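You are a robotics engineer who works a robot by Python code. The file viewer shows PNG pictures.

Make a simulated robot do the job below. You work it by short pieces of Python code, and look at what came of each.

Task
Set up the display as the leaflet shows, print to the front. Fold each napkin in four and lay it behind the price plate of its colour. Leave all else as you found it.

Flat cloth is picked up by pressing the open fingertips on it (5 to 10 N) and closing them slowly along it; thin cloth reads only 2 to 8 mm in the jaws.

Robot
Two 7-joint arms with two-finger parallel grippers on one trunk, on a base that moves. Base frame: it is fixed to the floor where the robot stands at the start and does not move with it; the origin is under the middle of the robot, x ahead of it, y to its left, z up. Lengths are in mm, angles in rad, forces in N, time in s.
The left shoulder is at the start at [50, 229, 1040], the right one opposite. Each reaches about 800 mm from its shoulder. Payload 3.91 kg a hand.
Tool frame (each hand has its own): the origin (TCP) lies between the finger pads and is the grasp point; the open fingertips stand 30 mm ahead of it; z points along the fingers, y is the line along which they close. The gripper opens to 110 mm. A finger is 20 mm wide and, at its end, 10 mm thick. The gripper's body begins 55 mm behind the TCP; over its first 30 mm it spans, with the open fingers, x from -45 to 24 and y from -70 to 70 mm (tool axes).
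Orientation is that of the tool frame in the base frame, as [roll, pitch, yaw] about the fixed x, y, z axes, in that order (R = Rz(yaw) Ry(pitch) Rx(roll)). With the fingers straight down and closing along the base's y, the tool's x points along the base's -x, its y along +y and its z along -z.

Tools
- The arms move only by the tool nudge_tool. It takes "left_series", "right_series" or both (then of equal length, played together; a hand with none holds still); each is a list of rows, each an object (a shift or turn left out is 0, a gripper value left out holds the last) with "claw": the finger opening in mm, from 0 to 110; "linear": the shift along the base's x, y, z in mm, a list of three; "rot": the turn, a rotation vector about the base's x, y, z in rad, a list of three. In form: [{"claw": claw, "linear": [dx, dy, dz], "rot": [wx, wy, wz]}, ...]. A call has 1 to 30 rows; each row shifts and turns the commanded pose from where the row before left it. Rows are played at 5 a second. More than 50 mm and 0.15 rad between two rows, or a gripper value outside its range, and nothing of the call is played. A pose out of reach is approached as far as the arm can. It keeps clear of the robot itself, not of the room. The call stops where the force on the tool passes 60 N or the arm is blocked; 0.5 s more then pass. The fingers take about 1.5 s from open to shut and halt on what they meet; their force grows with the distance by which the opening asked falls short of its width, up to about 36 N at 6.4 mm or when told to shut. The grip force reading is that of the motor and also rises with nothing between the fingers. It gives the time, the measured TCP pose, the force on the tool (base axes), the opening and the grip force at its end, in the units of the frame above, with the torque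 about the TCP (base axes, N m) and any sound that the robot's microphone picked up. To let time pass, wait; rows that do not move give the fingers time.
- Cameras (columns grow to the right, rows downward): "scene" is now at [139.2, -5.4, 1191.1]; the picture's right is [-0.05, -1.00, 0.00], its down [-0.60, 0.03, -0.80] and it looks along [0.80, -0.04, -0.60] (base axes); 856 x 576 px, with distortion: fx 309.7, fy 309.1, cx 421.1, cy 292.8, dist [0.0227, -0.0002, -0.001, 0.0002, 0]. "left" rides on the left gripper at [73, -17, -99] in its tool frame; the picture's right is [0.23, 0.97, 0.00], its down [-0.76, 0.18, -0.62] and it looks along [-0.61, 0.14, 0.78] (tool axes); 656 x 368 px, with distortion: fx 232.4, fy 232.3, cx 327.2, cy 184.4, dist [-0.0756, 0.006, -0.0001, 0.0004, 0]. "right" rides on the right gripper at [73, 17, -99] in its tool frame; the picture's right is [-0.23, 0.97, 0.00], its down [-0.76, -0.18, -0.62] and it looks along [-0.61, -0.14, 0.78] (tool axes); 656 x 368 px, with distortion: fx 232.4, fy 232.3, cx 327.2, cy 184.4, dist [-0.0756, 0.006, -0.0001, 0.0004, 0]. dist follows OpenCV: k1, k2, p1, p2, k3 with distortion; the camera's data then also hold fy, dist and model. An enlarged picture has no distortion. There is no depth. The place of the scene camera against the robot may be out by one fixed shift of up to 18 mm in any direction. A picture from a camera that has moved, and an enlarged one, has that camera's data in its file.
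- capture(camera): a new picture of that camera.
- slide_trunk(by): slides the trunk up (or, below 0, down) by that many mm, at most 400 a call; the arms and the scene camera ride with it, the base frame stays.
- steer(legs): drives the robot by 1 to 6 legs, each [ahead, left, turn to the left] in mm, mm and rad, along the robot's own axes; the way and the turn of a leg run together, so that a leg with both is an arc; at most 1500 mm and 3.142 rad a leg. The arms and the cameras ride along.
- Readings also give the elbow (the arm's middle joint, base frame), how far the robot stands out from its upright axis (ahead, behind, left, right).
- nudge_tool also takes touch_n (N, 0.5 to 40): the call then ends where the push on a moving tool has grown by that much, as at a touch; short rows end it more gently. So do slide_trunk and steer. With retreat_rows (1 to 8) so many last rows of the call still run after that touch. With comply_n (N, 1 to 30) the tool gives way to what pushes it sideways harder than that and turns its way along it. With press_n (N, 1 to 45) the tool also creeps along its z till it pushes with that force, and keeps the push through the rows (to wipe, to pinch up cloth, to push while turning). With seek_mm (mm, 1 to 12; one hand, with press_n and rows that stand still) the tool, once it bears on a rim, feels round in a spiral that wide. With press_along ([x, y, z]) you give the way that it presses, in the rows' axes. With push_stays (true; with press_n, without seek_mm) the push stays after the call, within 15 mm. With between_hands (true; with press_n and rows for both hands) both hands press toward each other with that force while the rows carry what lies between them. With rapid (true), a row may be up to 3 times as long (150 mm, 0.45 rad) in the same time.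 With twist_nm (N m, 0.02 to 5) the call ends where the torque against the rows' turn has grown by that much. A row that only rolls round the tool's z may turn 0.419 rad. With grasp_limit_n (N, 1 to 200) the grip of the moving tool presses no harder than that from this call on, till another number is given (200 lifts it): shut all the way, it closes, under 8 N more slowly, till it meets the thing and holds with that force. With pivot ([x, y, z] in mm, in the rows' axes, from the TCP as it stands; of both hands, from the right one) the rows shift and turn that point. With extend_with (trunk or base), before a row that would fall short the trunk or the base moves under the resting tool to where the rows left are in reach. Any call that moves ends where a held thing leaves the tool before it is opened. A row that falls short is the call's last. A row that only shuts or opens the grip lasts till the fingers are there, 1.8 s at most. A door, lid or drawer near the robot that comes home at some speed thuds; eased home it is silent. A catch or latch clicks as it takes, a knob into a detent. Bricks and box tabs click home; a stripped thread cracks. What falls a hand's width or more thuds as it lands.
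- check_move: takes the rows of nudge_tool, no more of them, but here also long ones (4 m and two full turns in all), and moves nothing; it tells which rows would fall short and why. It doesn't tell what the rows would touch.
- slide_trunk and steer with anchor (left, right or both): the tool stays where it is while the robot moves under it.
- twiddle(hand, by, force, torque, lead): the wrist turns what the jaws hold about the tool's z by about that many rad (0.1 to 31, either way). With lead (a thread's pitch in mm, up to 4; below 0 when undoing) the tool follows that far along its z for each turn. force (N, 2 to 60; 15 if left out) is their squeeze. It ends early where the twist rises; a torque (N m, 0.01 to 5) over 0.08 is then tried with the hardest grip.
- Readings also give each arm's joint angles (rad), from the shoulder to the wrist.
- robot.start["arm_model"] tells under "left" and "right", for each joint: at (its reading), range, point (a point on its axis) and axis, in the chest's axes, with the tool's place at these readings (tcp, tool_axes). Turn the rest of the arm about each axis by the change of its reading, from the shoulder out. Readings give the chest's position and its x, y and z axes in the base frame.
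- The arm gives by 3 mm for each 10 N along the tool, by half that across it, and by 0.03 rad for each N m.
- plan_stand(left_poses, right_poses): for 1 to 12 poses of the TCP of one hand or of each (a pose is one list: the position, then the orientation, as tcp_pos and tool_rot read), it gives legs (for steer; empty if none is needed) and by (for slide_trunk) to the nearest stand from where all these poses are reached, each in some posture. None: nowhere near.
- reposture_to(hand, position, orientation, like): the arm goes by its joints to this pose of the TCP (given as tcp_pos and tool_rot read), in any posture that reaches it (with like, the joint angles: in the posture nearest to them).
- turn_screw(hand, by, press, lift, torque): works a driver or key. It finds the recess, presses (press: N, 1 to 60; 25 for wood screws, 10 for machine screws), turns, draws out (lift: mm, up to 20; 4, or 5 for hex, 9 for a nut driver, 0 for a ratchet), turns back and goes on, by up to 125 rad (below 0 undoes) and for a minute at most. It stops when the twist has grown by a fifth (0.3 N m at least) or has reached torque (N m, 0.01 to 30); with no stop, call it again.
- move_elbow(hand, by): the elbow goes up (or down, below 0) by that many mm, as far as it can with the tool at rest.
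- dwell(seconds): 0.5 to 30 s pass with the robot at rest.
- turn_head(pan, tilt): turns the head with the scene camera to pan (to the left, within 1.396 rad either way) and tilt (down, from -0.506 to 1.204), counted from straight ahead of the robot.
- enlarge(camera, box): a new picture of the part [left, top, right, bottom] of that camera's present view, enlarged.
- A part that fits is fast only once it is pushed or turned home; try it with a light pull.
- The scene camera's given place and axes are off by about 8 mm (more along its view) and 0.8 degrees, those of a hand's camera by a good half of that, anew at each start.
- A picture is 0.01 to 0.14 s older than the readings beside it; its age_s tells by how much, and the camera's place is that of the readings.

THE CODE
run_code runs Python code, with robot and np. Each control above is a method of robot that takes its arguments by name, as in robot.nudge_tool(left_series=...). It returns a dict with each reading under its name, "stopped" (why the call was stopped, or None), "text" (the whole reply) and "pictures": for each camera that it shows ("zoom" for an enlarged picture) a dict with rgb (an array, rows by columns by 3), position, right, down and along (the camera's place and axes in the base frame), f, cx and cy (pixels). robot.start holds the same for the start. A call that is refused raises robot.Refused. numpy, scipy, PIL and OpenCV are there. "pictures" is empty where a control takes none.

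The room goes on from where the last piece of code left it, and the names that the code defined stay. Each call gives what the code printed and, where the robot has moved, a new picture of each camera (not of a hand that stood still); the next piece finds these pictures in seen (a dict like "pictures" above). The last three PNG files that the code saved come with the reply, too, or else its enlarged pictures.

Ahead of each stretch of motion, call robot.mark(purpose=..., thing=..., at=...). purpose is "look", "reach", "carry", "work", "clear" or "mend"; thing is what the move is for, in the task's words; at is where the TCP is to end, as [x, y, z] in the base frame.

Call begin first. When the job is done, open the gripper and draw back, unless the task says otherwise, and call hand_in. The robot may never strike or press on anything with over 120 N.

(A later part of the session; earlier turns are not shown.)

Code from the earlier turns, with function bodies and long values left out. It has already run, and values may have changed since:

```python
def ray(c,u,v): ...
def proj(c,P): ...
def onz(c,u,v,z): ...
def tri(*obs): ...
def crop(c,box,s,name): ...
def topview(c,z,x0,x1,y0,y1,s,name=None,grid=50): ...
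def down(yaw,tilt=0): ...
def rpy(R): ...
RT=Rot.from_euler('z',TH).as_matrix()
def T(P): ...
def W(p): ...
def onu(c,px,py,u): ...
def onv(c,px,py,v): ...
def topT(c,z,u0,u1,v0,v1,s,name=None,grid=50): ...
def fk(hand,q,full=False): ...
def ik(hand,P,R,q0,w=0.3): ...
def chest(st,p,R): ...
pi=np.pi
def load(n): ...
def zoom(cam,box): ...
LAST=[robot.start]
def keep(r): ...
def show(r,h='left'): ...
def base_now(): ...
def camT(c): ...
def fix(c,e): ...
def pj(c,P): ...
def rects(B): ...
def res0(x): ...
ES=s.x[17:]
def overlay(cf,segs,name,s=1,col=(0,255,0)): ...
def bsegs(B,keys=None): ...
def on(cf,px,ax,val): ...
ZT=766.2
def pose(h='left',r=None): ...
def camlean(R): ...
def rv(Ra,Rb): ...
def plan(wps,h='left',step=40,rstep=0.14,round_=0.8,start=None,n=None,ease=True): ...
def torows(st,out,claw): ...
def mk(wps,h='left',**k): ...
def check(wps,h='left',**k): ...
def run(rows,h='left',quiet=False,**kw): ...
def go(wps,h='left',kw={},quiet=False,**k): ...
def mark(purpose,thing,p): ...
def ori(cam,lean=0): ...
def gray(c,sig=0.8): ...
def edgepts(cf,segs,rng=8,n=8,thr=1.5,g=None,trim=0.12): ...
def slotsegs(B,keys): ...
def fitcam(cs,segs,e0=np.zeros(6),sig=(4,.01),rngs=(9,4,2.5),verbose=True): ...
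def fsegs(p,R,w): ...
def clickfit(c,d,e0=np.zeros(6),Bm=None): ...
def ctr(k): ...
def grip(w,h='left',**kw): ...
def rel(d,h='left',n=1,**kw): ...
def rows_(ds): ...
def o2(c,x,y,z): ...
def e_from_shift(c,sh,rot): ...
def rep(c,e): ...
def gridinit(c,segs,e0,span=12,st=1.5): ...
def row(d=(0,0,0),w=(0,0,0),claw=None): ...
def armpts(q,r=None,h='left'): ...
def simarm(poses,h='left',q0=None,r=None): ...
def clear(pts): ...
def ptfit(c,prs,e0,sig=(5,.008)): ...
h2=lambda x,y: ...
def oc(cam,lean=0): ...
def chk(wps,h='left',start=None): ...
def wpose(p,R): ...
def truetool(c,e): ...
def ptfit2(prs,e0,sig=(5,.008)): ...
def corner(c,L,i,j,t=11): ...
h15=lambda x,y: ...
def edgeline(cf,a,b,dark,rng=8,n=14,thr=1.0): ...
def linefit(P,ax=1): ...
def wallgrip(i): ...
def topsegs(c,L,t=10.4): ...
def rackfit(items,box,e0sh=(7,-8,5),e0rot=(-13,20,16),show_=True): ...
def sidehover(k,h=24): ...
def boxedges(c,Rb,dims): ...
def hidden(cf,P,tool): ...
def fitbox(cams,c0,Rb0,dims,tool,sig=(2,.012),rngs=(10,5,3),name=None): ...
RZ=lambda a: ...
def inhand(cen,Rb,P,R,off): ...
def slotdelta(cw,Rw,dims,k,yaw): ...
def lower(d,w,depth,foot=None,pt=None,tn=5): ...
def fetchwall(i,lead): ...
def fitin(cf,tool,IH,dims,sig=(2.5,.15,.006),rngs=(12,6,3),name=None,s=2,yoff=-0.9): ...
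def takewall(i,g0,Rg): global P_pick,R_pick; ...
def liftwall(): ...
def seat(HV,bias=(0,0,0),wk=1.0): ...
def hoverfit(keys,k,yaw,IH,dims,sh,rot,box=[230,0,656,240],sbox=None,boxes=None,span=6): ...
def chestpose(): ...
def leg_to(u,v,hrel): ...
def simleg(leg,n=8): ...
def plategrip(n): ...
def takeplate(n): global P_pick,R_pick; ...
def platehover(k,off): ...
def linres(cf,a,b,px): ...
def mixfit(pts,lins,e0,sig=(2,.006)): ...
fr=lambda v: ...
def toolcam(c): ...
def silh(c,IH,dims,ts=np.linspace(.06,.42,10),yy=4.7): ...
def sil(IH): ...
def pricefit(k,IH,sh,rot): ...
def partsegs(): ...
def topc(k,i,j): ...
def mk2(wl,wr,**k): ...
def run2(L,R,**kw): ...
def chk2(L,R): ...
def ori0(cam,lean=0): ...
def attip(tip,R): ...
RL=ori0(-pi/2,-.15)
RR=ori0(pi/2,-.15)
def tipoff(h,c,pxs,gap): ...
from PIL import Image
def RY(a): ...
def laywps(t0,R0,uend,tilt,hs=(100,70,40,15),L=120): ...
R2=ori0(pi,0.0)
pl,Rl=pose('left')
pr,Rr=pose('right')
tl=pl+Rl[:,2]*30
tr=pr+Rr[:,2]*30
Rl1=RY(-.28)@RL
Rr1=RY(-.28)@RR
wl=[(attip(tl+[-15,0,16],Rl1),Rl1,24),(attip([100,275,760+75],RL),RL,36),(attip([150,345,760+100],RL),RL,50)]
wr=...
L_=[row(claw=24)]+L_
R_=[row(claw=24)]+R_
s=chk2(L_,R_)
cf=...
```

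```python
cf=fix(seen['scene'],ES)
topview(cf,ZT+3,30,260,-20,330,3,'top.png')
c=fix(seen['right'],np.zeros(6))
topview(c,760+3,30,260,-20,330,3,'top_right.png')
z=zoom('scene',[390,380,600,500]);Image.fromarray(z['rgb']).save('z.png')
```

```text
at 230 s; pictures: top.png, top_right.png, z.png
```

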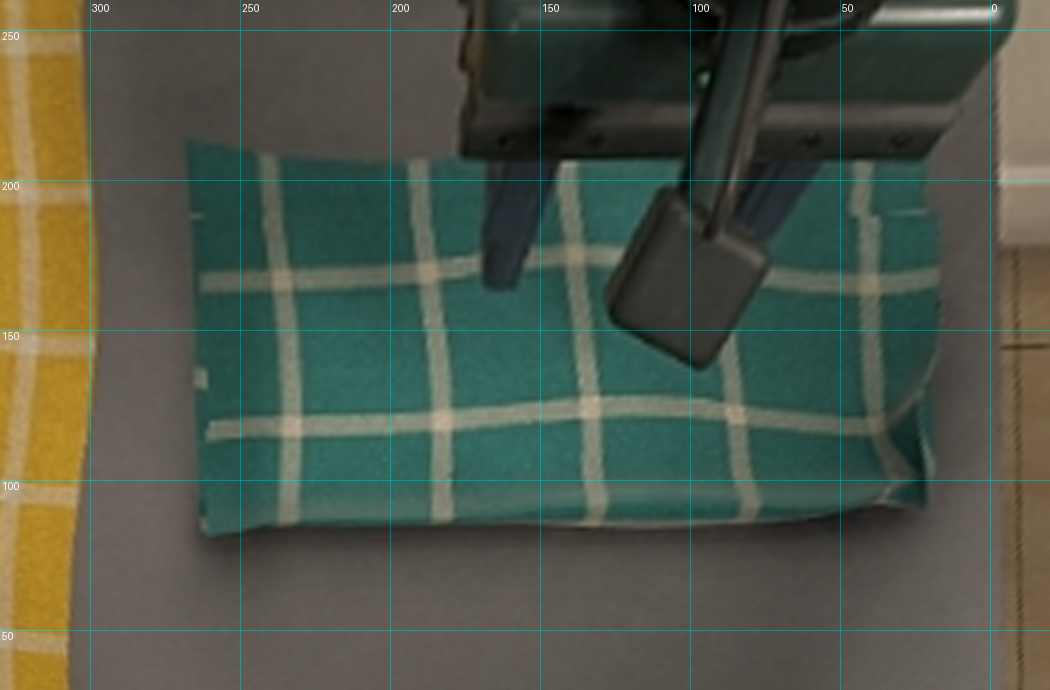

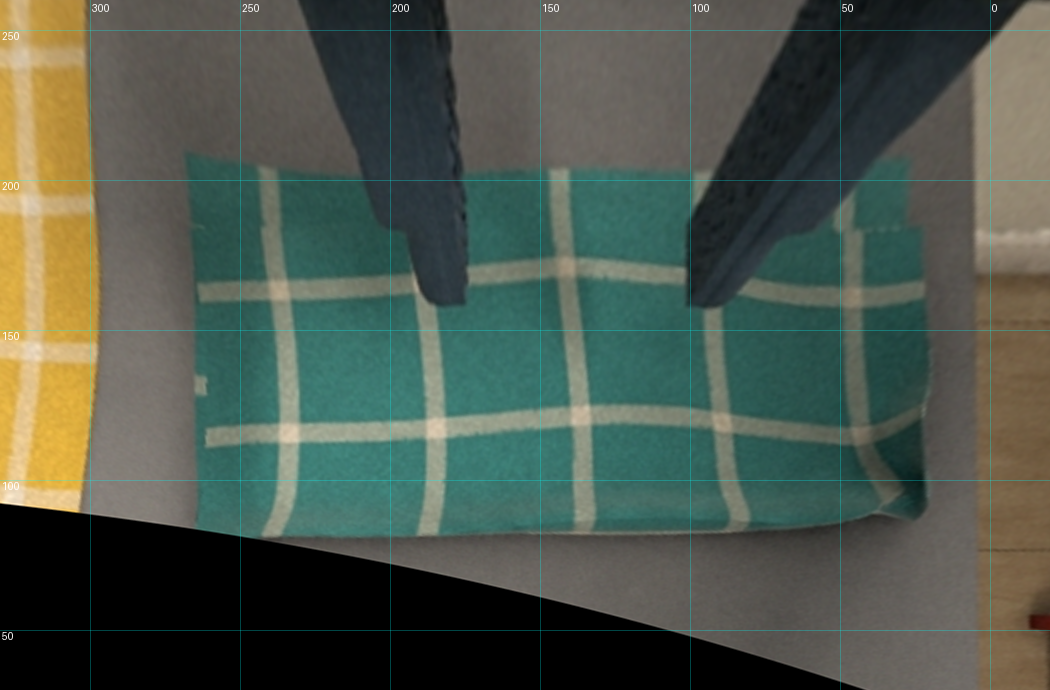

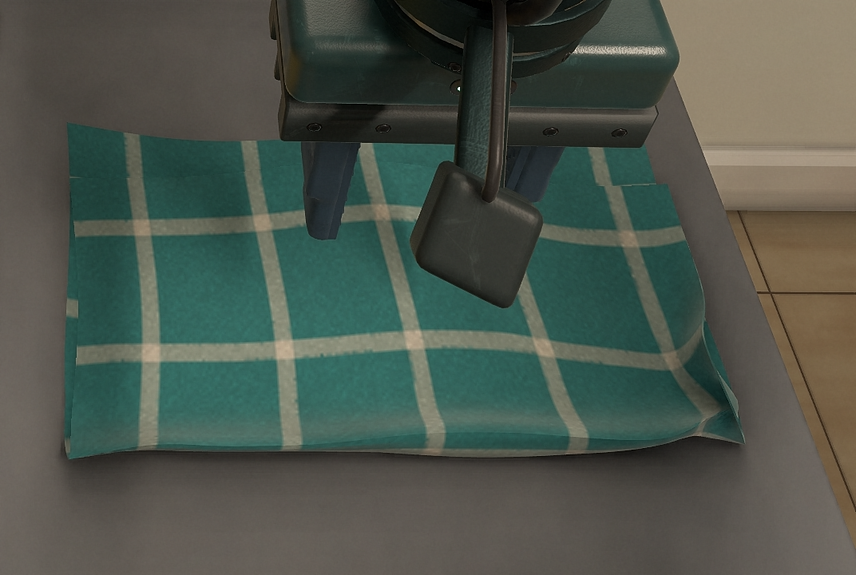

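```python
tip=np.array([136,141.5,760+7])
mark('reach','teal napkin, middle of the strip',attip([136,141.5,761],R2))
r=go([(attip(tip+[0,0,15],R2),R2),(attip(tip,R2),R2)],'right',step=22)
r=run([row()]*5,'right',press_n=7)
print(r['text'])
```

```text
t 231.5 stopped None | T [135.8 141.4 797. ] rot [3.14, 0.003, 3.005] F [ 0.2 -0.3  0.1] M [0.04 0.04 0.01] w 50.8 g 0.0
   q [1.602, 0.543, -2.046, 1.988, -1.745, 1.141, -1.656] elbow [  93. -128. 1115.] chest [-236.   243.1 1115.3]
   > right joints allow a turn about the tool's z of: [4.712, -1.222]
t 233.3 stopped None | T [136.1 142.1 788.3] rot [-3.135, 0.006, 3.009] F [-0.5 -1.6  8.6] M [-0.03  0.04  0.01] w 40.5 g 0.9
   q [1.583, 0.529, -2.053, 1.97, -1.765, 1.136, -1.653] elbow [  94. -125. 1109.] chest [-236.3  243.1 1115.4]
   > right joints allow a turn about the tool's z of: [4.712, -1.396]
time_s: 233.3
left_tcp_pos: [697.0, -2.0, 890.0]
left_tool_rot: [-3.135, -0.14, -1.709]
left_wrist_force: [-0.1, 0.4, 0.1]
left_mean force: [0.01, 0.09, -0.04]
left_ft_torque: [-0.06, -0.02, 0.0]
left_width: 48.1
left_gripper_force: 0.0
left_joint angles: [1.246, 0.695, -1.326, 2.046, -1.747, 1.574, -0.272]
left_elbow: [639.1, 316.0, 1040.0]
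right_tcp_pos: [655.1, -206.6, 788.3]
right_tool_rot: [-3.135, 0.006, 3.009]
right_wrist_force: [-0.7, -1.5, 8.6]
right_mean force: [-0.06, -0.59, 4.17]
right_ft_torque: [-0.02, 0.04, 0.01]
right_width: 40.5
right_gripper_force: 0.9
right_joint angles: [1.583, 0.529, -2.053, 1.97, -1.765, 1.136, -1.653]
right_elbow: [577.1, -465.1, 1109.1]
right joints allow a turn about the tool's z of: [4.712, -1.396]
trunk travel left (down, up): [-336.0, 167.0]
robot x, y, heading: [300.9, -55.4, -0.125]
stands out: [440.0, 300.0, 480.0, 440.0]
chest position: [299.9, -55.8, 1115.4]
chest axes: [[0.9919, -0.1271, 0.0005], [0.1271, 0.9919, 0.0], [-0.0005, 0.0001, 1.0]]
head pan, tilt: [0.002, 0.679]
at 233 s; pictures: scene, right
```

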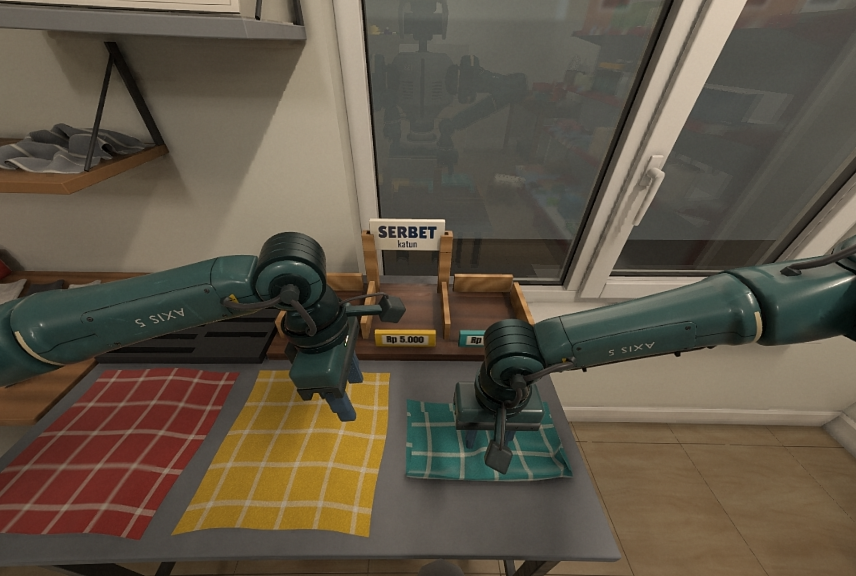

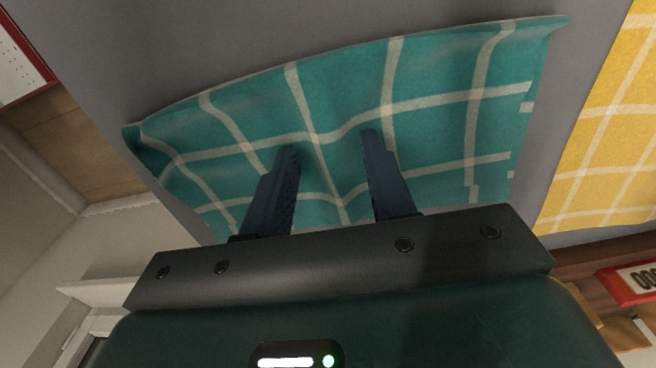

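```python
c=fix(seen['right'],np.zeros(6))
topview(c,760+1,30,260,-20,330,3,'top_right.png')
z=zoom('scene',[390,380,600,500]);Image.fromarray(z['rgb']).save('z.png')
z=zoom('right',[200,60,460,240]);Image.fromarray(z['rgb']).save('z2.png')
```

```text
at 234 s; pictures: top_right.png, z.png, z2.png
```

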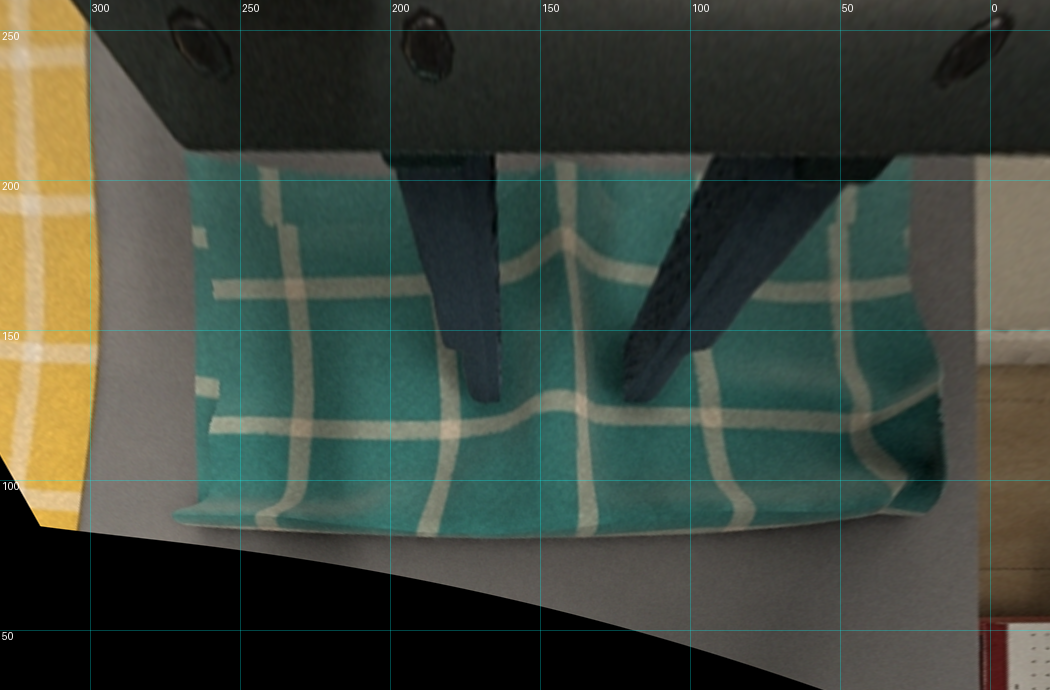

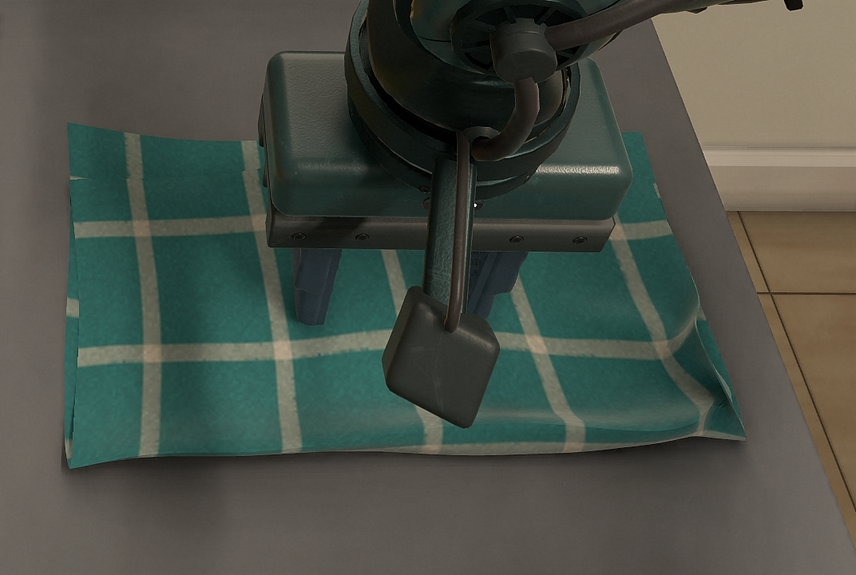

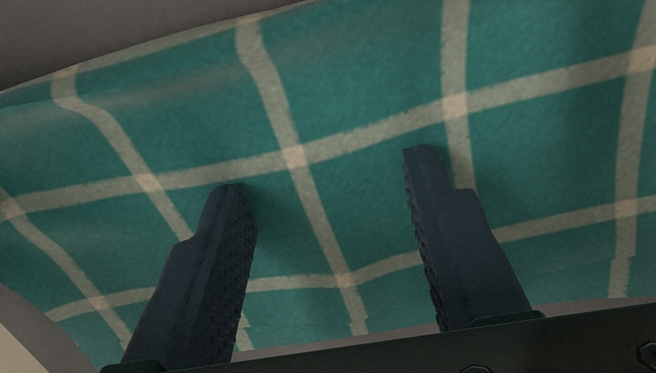

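```python
r=robot.capture(camera='right');print(r['text'][:1500])
Image.fromarray(r['pictures']['right']['rgb']).resize((1312,736),Image.LANCZOS).save('z.png')
r=keep(robot.dwell(seconds=0.5));show(r,'right')
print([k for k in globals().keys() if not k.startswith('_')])
```

```text
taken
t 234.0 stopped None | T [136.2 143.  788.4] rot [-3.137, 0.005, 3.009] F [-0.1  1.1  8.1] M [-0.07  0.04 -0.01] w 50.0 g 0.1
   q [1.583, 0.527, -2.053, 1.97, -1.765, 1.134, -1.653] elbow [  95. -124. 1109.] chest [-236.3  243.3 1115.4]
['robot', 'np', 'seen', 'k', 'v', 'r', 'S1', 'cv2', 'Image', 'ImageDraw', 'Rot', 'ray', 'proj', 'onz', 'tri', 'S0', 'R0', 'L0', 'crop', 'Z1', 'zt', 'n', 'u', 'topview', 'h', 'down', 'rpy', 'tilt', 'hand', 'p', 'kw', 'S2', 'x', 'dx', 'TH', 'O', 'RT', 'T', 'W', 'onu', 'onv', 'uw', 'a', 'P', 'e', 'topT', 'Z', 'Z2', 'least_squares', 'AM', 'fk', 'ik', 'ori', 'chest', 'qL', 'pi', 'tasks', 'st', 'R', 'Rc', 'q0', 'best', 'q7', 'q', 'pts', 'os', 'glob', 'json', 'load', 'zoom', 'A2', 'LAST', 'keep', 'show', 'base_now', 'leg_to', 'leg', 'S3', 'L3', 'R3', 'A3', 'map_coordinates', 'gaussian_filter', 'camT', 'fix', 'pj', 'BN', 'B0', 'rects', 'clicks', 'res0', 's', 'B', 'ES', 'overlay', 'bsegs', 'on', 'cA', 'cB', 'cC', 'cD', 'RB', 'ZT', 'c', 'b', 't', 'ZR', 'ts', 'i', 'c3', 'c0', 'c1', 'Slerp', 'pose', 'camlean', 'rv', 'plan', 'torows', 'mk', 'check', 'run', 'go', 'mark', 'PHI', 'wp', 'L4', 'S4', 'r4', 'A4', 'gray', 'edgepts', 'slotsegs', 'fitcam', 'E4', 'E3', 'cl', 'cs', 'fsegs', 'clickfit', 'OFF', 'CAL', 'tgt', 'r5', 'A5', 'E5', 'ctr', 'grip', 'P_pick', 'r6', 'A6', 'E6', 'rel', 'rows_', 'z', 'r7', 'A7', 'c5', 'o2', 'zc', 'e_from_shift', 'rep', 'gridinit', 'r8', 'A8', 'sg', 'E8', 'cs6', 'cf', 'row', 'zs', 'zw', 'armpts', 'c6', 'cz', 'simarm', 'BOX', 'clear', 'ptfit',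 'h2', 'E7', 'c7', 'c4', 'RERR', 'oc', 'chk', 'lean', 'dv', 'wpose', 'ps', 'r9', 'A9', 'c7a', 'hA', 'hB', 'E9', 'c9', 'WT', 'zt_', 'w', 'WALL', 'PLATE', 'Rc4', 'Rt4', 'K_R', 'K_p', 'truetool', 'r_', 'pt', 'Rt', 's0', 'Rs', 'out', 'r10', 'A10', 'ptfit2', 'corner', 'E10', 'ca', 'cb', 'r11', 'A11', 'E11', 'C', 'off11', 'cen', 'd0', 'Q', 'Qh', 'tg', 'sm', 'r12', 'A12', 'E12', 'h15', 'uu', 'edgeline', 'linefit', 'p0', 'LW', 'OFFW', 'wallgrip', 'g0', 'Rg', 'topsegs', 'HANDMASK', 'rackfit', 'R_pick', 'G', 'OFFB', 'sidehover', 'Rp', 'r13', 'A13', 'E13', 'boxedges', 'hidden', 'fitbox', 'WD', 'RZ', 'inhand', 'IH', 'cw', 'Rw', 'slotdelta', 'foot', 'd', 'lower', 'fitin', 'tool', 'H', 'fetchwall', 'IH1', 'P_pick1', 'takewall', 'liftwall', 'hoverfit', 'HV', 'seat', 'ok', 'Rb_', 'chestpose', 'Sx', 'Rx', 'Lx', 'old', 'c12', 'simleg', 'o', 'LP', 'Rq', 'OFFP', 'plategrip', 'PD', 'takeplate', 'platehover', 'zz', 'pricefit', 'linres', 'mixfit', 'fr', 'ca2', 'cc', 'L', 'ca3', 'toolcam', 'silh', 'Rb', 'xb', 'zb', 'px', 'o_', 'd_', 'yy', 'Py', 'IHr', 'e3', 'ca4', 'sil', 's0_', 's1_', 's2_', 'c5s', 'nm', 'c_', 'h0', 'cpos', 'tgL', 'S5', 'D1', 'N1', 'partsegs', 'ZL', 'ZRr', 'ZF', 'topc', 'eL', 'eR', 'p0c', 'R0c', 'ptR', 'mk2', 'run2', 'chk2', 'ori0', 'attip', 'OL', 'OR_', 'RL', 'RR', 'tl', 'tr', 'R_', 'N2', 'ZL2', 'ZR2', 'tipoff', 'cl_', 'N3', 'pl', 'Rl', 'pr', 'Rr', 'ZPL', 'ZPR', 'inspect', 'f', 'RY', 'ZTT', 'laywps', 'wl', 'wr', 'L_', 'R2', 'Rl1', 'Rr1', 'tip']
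at 234 s; pictures: scene, right, z.png
```

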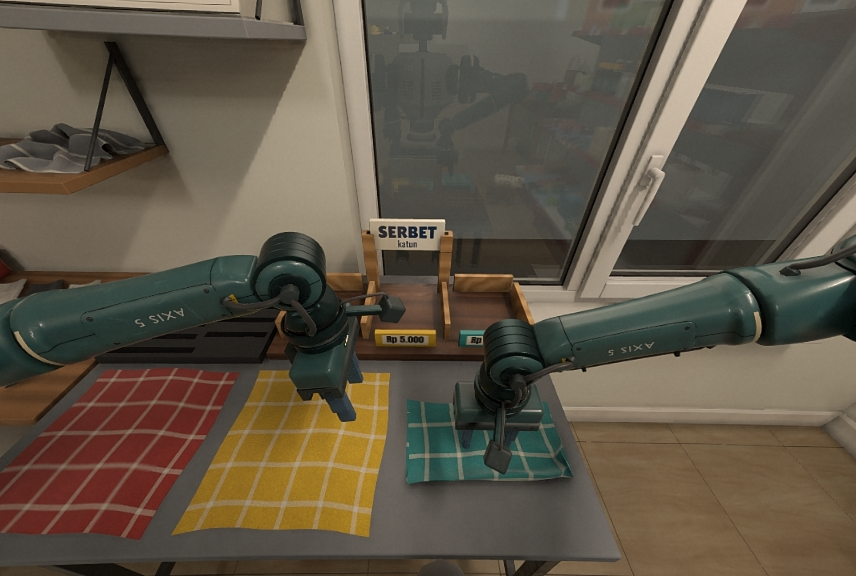

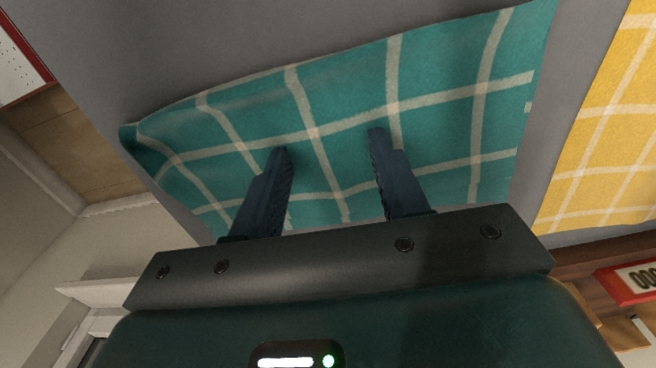

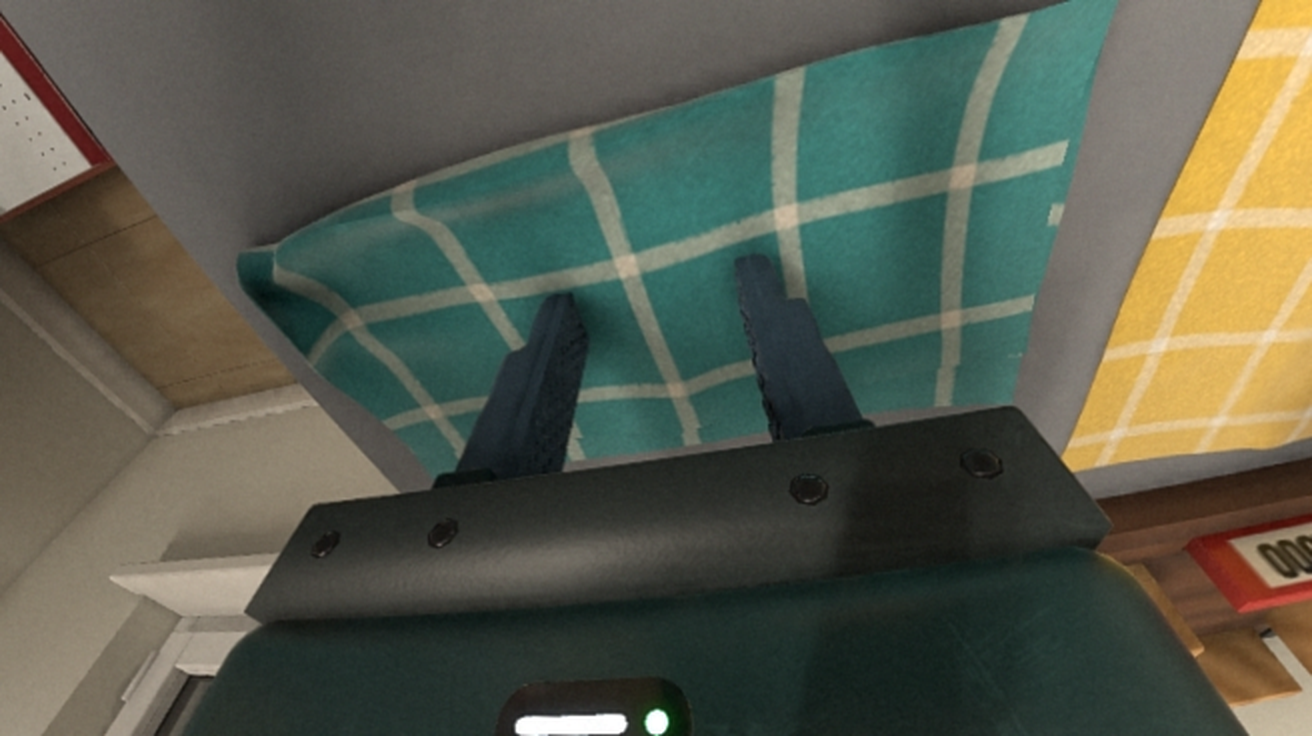

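```python
pr,Rr=pose('right');pl,Rl=pose('left')
wr=[(pr+[0,2,30],R2,50),(attip([138,235,760+34],R2),R2,44),(attip([138,254,760+14],R2),R2,44)]
wl=[(pl+[0,70,0],RL,50),(attip([150,445,760+100],RL),RL,50)]
L_,R_=mk2(wl,wr,step=26)
for x in L_: x.pop('claw')
for i,x in enumerate(R_):
    x.pop('claw')
    if i>=3: x['claw']=44.
s=chk2(L_,R_);print(len(L_),s)
if s.startswith('every'):
    mark('reach','teal napkin, left end of the strip',wr[-1][0])
    r=run2(L_,R_)
    c=fix(robot.capture(camera='right')['pictures']['right'],np.zeros(6))
    topview(c,760+1,50,240,130,340,4,'top_right.png',grid=10)
```

```text
8 every row is in reach
t 236.0 stopped None | T [149.9 449.3 889.5] rot [-3.138, -0.155, -1.703] F [ 0.1 -0.5 -0.1] M [ 0.06 -0.    0.  ] w 48.1 g 0.1
   q [1.197, 1.009, -1.264, 2.096, -1.672, 1.522, -0.527] elbow [ -20.  726. 1055.] chest [-236.   243.1 1115.3]
   > left joints allow a turn about the tool's z of: [2.443, -3.491]
   > right joints allow a turn about the tool's z of: [4.538, -1.396]
t 236.0 stopped None | T [137.9 252.9 801.2] rot [3.14, -0.004, 2.998] F [0.2 0.1 0.5] M [-0.01  0.01  0.  ] w 44.3 g 0.1
   q [1.545, 0.204, -1.941, 1.759, -1.669, 1.204, -1.548] elbow [ 124.  -28. 1100.] chest [-236.   243.1 1115.3]
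   > left joints allow a turn about the tool's z of: [2.443, -3.491]
   > right joints allow a turn about the tool's z of: [4.538, -1.396]
at 236 s; pictures: scene, right, left, top_right.png
```

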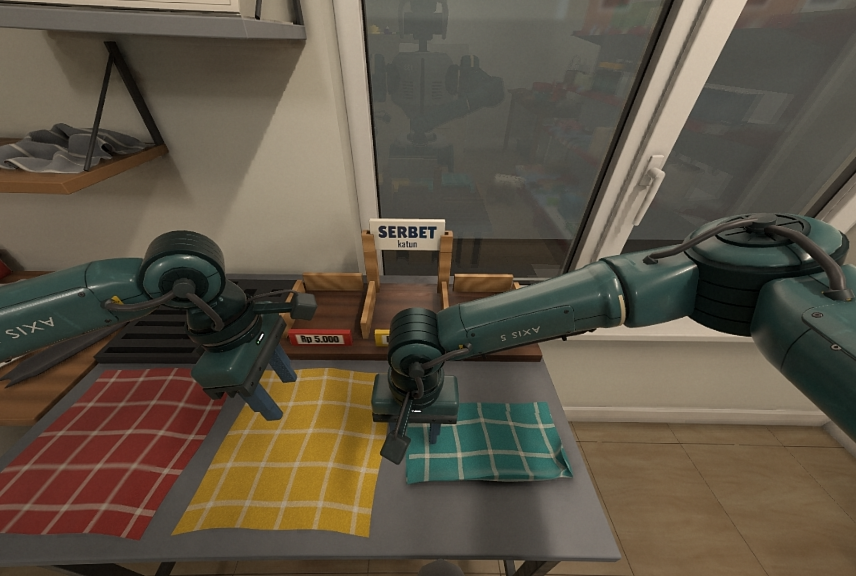

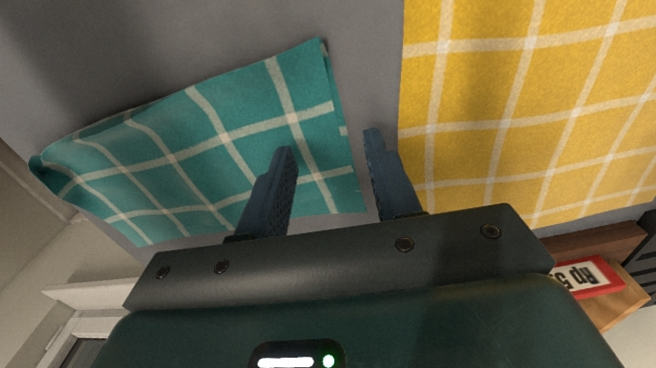

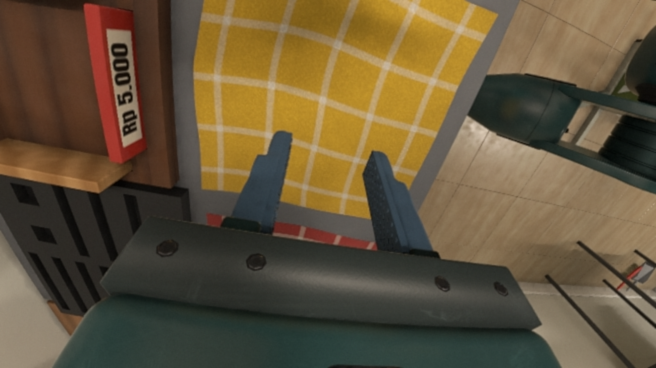

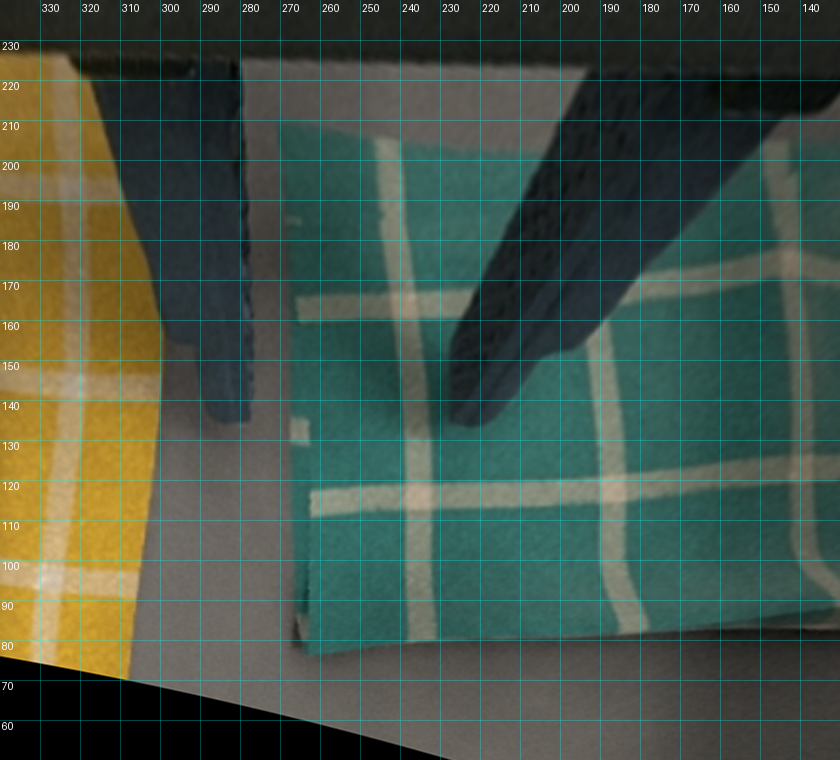

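```python
def sweep(w0,sgn,ws=None):
    "close from w0 with the finger on side -sgn (in v) standing still; the TCP goes by -sgn*dw/2"
    ws=ws or [w for w in np.arange(w0-5,12.9,-5)]+[0]
    rows=[];w=w0
    for x in ws:
        rows.append(row((0,-sgn*(w-max(x,4))/2,0),claw=x));w=x
    return rows
mark('reach','teal napkin, left end of the strip',[138,233,788.5])
r=run([row((0,0.5,-8))],'right',quiet=True)
r=run([row()]*4+sweep(44,1)+[row(claw=0)]*3,'right',press_n=7)
z=zoom('right',[200,20,460,240]);Image.fromarray(z['rgb']).save('z2.png')
z=zoom('scene',[370,380,600,500]);Image.fromarray(z['rgb']).save('z.png')
```

```text
t 239.6 stopped None | T [137.8 234.4 788.1] rot [3.14, 0.002, 3.003] F [0.1 1.5 6.5] M [ 0.01  0.05 -0.01] w 1.9 g 36.1
   q [1.525, 0.248, -1.983, 1.784, -1.712, 1.166, -1.559] elbow [ 121.  -41. 1098.] chest [-236.1  243.1 1119.9]
   > right joints allow a turn about the tool's z of: [5.061, -1.396]
at 240 s; pictures: scene, right, z2.png, z.png
```

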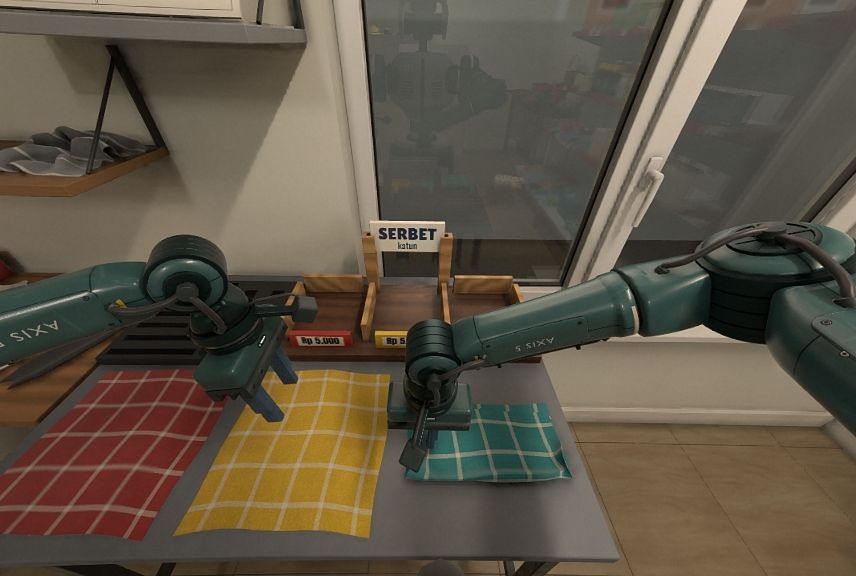

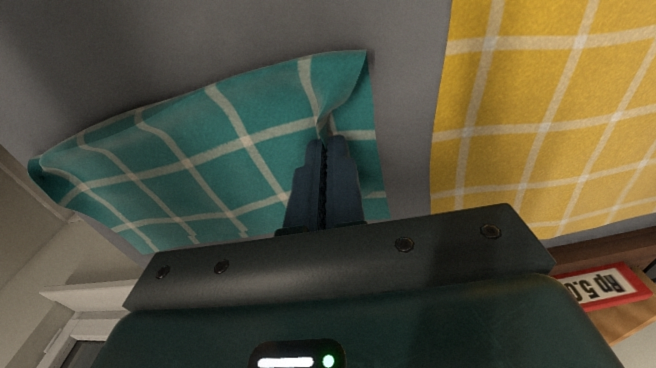

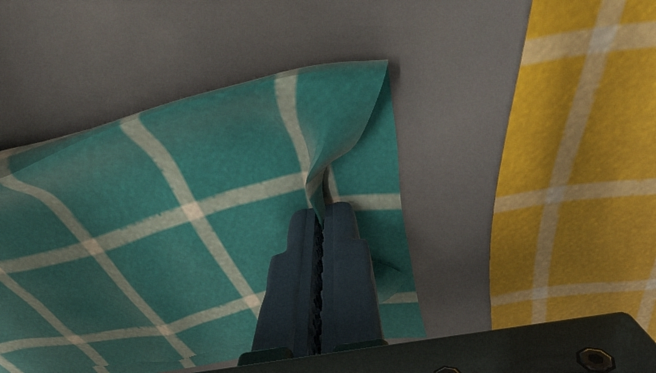

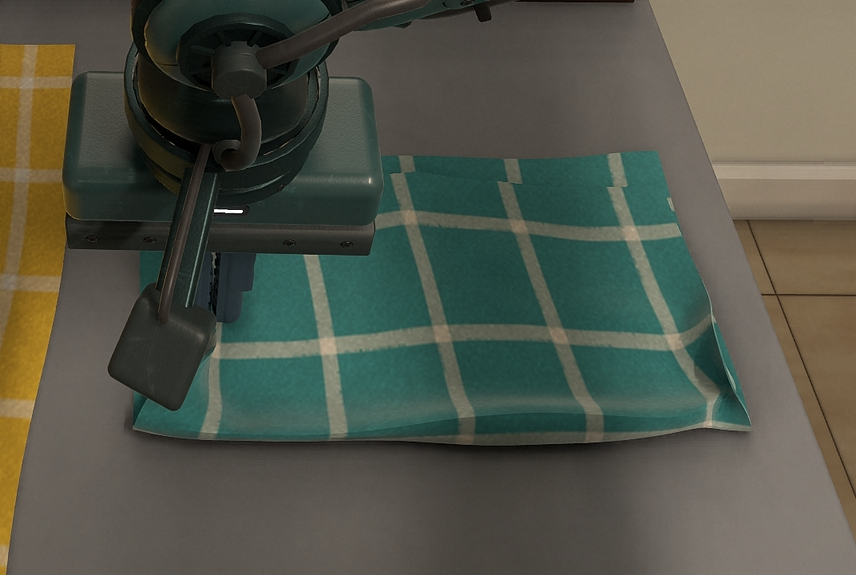

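```python
c=fix(robot.capture(camera='right')['pictures']['right'],np.zeros(6))
topview(c,759,50,240,130,340,4,'top_right.png',grid=10)
z=zoom('right',[280,30,420,230]);Image.fromarray(z['rgb']).save('z2.png')
z=zoom('right',[290,90,400,180]);Image.fromarray(z['rgb']).save('z3.png')
```

```text
at 240 s; pictures: top_right.png, z2.png, z3.png
```

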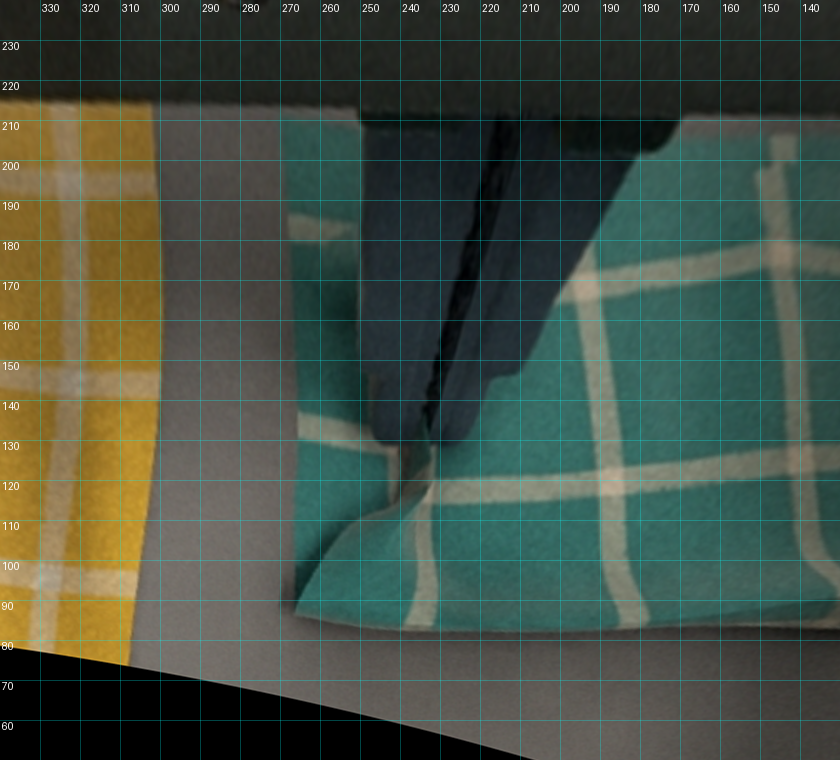

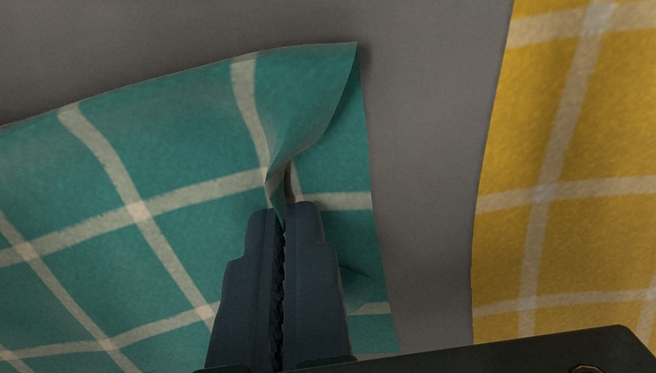

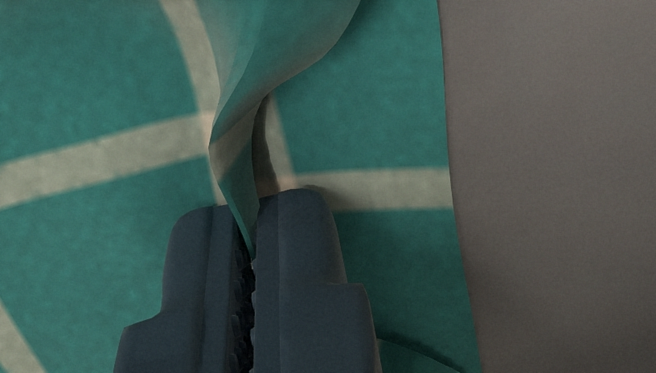

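```python
def pinpt(h='right',sgn=1):
    "inner tip edge of the standing finger, and of the sweeping one"
    p,R=pose(h);w=LAST[0][h+'_width'];y=R[:,1]*np.sign(R[1,1])*sgn
    return (p+R[:,2]*30-y*w/2).round(2),(p+R[:,2]*30+y*w/2).round(2),round(float(np.arcsin(-y[2])),4)
print(pinpt())
mark('mend','teal napkin, lower layer of the left end',[138,246,788.5])
r=run([row((0,6,0),claw=14),row((0,5.5,0),claw=25),row(claw=25),row(claw=25)],'right',press_n=7)
print(pinpt())
r=run([row((0,0.6,-0.25),(-0.02,0,0),claw=25)]*2+[row(claw=25)]*3,'right',press_n=7)
print(pinpt())
c=fix(robot.capture(camera='right')['pictures']['right'],np.zeros(6))
topview(c,759,50,240,130,340,4,'top_right.png',grid=10)
z=zoom('right',[280,70,420,200]);Image.fromarray(z['rgb']).save('z2.png')
```

```text
(array([137.82, 233.54, 758.1 ]), array([137.82, 235.44, 758.1 ]), -0.0016)
t 241.0 stopped None | T [138.3 243.3 788.2] rot [-3.138, -0.002, 3.007] F [-0.3 -3.3  8.2] M [-0.22  0.07  0.  ] w 25.0 g 1.6
   q [1.52, 0.218, -1.974, 1.754, -1.702, 1.178, -1.562] elbow [ 123.  -32. 1096.] chest [-236.2  242.9 1119.7]
   > right joints allow a turn about the tool's z of: [5.061, -1.396]
(array([138.22, 230.69, 758.25]), array([138.17, 255.69, 758.16]), 0.0036)
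t 242.2 stopped None | T [137.9 244.9 788.3] rot [-3.105, 0.002, 3.006] F [-0.9 -2.5  7.5] M [0.07 0.06 0.03] w 24.1 g 0.0
   q [1.524, 0.192, -1.977, 1.738, -1.693, 1.206, -1.552] elbow [ 123.  -24. 1098.] chest [-236.2  242.9 1119.7]
   > right joints allow a turn about the tool's z of: [4.887, -1.396]
(array([138.01, 231.73, 758.76]), array([137.99, 255.81, 757.88]), 0.0366)
at 242 s; pictures: scene, right, top_right.png, z2.png
```

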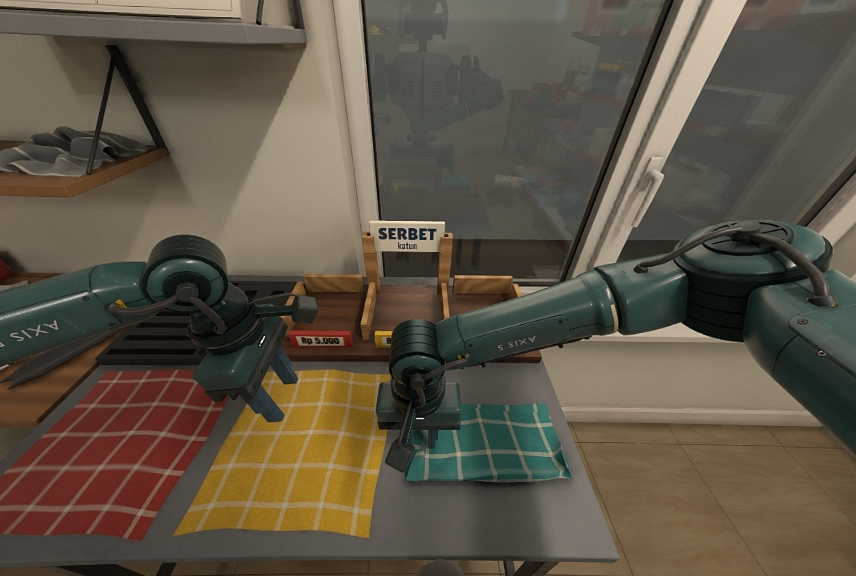

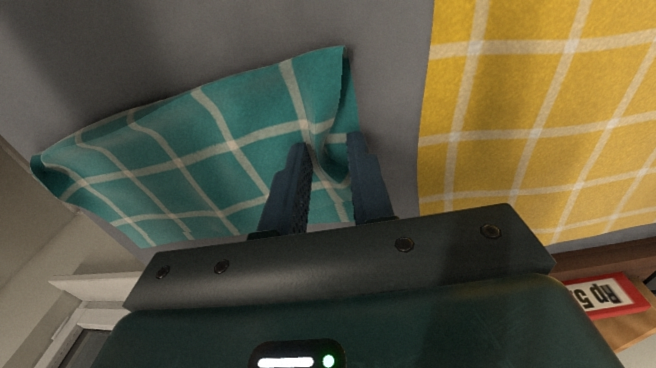

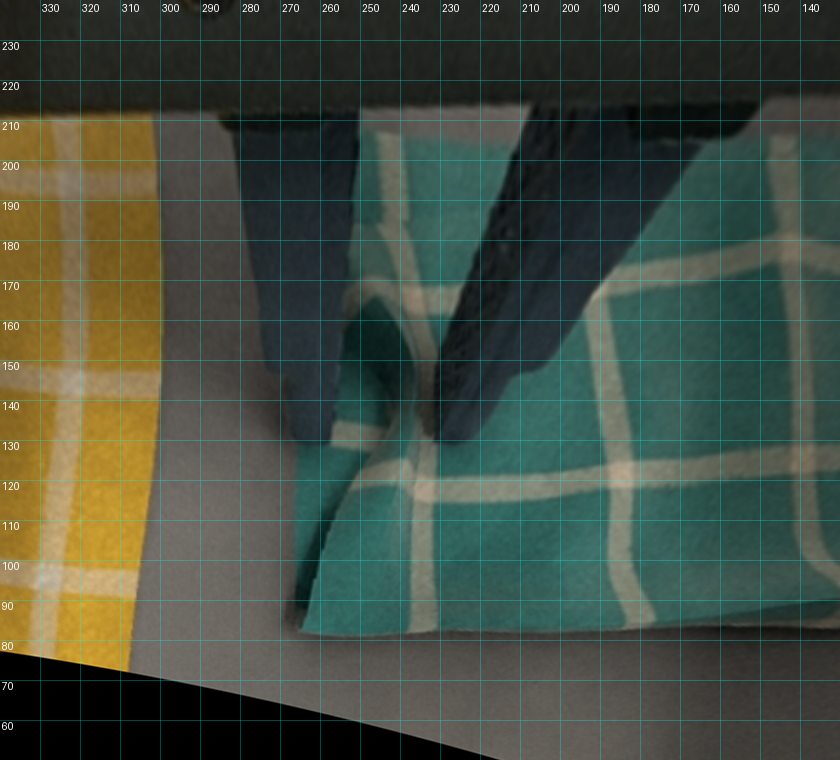

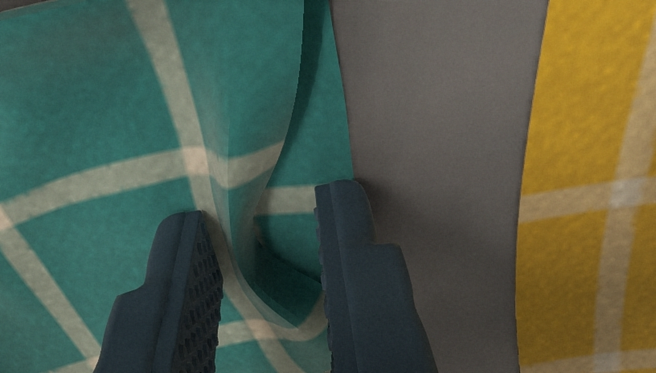

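```python
def share(h='right'):
    r=LAST[0];F=np.array(r[h+'_wrist_force'])@RT;M=np.array(r[h+'_ft_torque'])@RT
    return round(float((M[0]-0.03*F[1])/F[2]*1000),1)
r=run([row((0,-0.55,0.2),(0.018,0,0))]+[row()]*2,'right',press_n=10)
print(pinpt(),share())
r=run([row((0,-2.5,0),(-0.005,0,0),claw=19),row(),row((0,-2.5,0),(-0.007,0,0),claw=14),row(),row()],'right',press_n=10)
print(pinpt(),share())
c=fix(robot.capture(camera='right')['pictures']['right'],np.zeros(6))
topview(c,759,50,240,130,340,4,'top_right.png',grid=10)
z=zoom('right',[280,70,420,200]);Image.fromarray(z['rgb']).save('z2.png')
```

```text
t 243.0 stopped None | T [138.2 244.4 787.9] rot [-3.124, -0.007, 3.007] F [-0.4 -3.1  9.9] M [0.01 0.08 0.01] w 24.1 g 0.1
   q [1.518, 0.206, -1.974, 1.742, -1.691, 1.19, -1.564] elbow [ 123.  -28. 1096.] chest [-236.3  242.9 1119.7]
   > right joints allow a turn about the tool's z of: [5.061, -1.396]
(array([138.02, 231.82, 758.12]), array([137.97, 255.92, 757.69]), 0.0176) 10.2
t 244.2 stopped None | T [138.3 243.7 787.9] rot [-3.126, -0.002, 3.004] F [-0.1  5.  10.8] M [ 0.14  0.06 -0.01] w 12.8 g 1.0
   q [1.52, 0.209, -1.976, 1.749, -1.698, 1.187, -1.557] elbow [ 123.  -30. 1097.] chest [-236.2  243.4 1119.7]
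   > right joints allow a turn about the tool's z of: [5.061, -1.396]
(array([138.24, 236.84, 758.  ]), array([138.25, 249.64, 757.8 ]), 0.0156) -0.7
at 244 s; pictures: scene, right, top_right.png, z2.png
```

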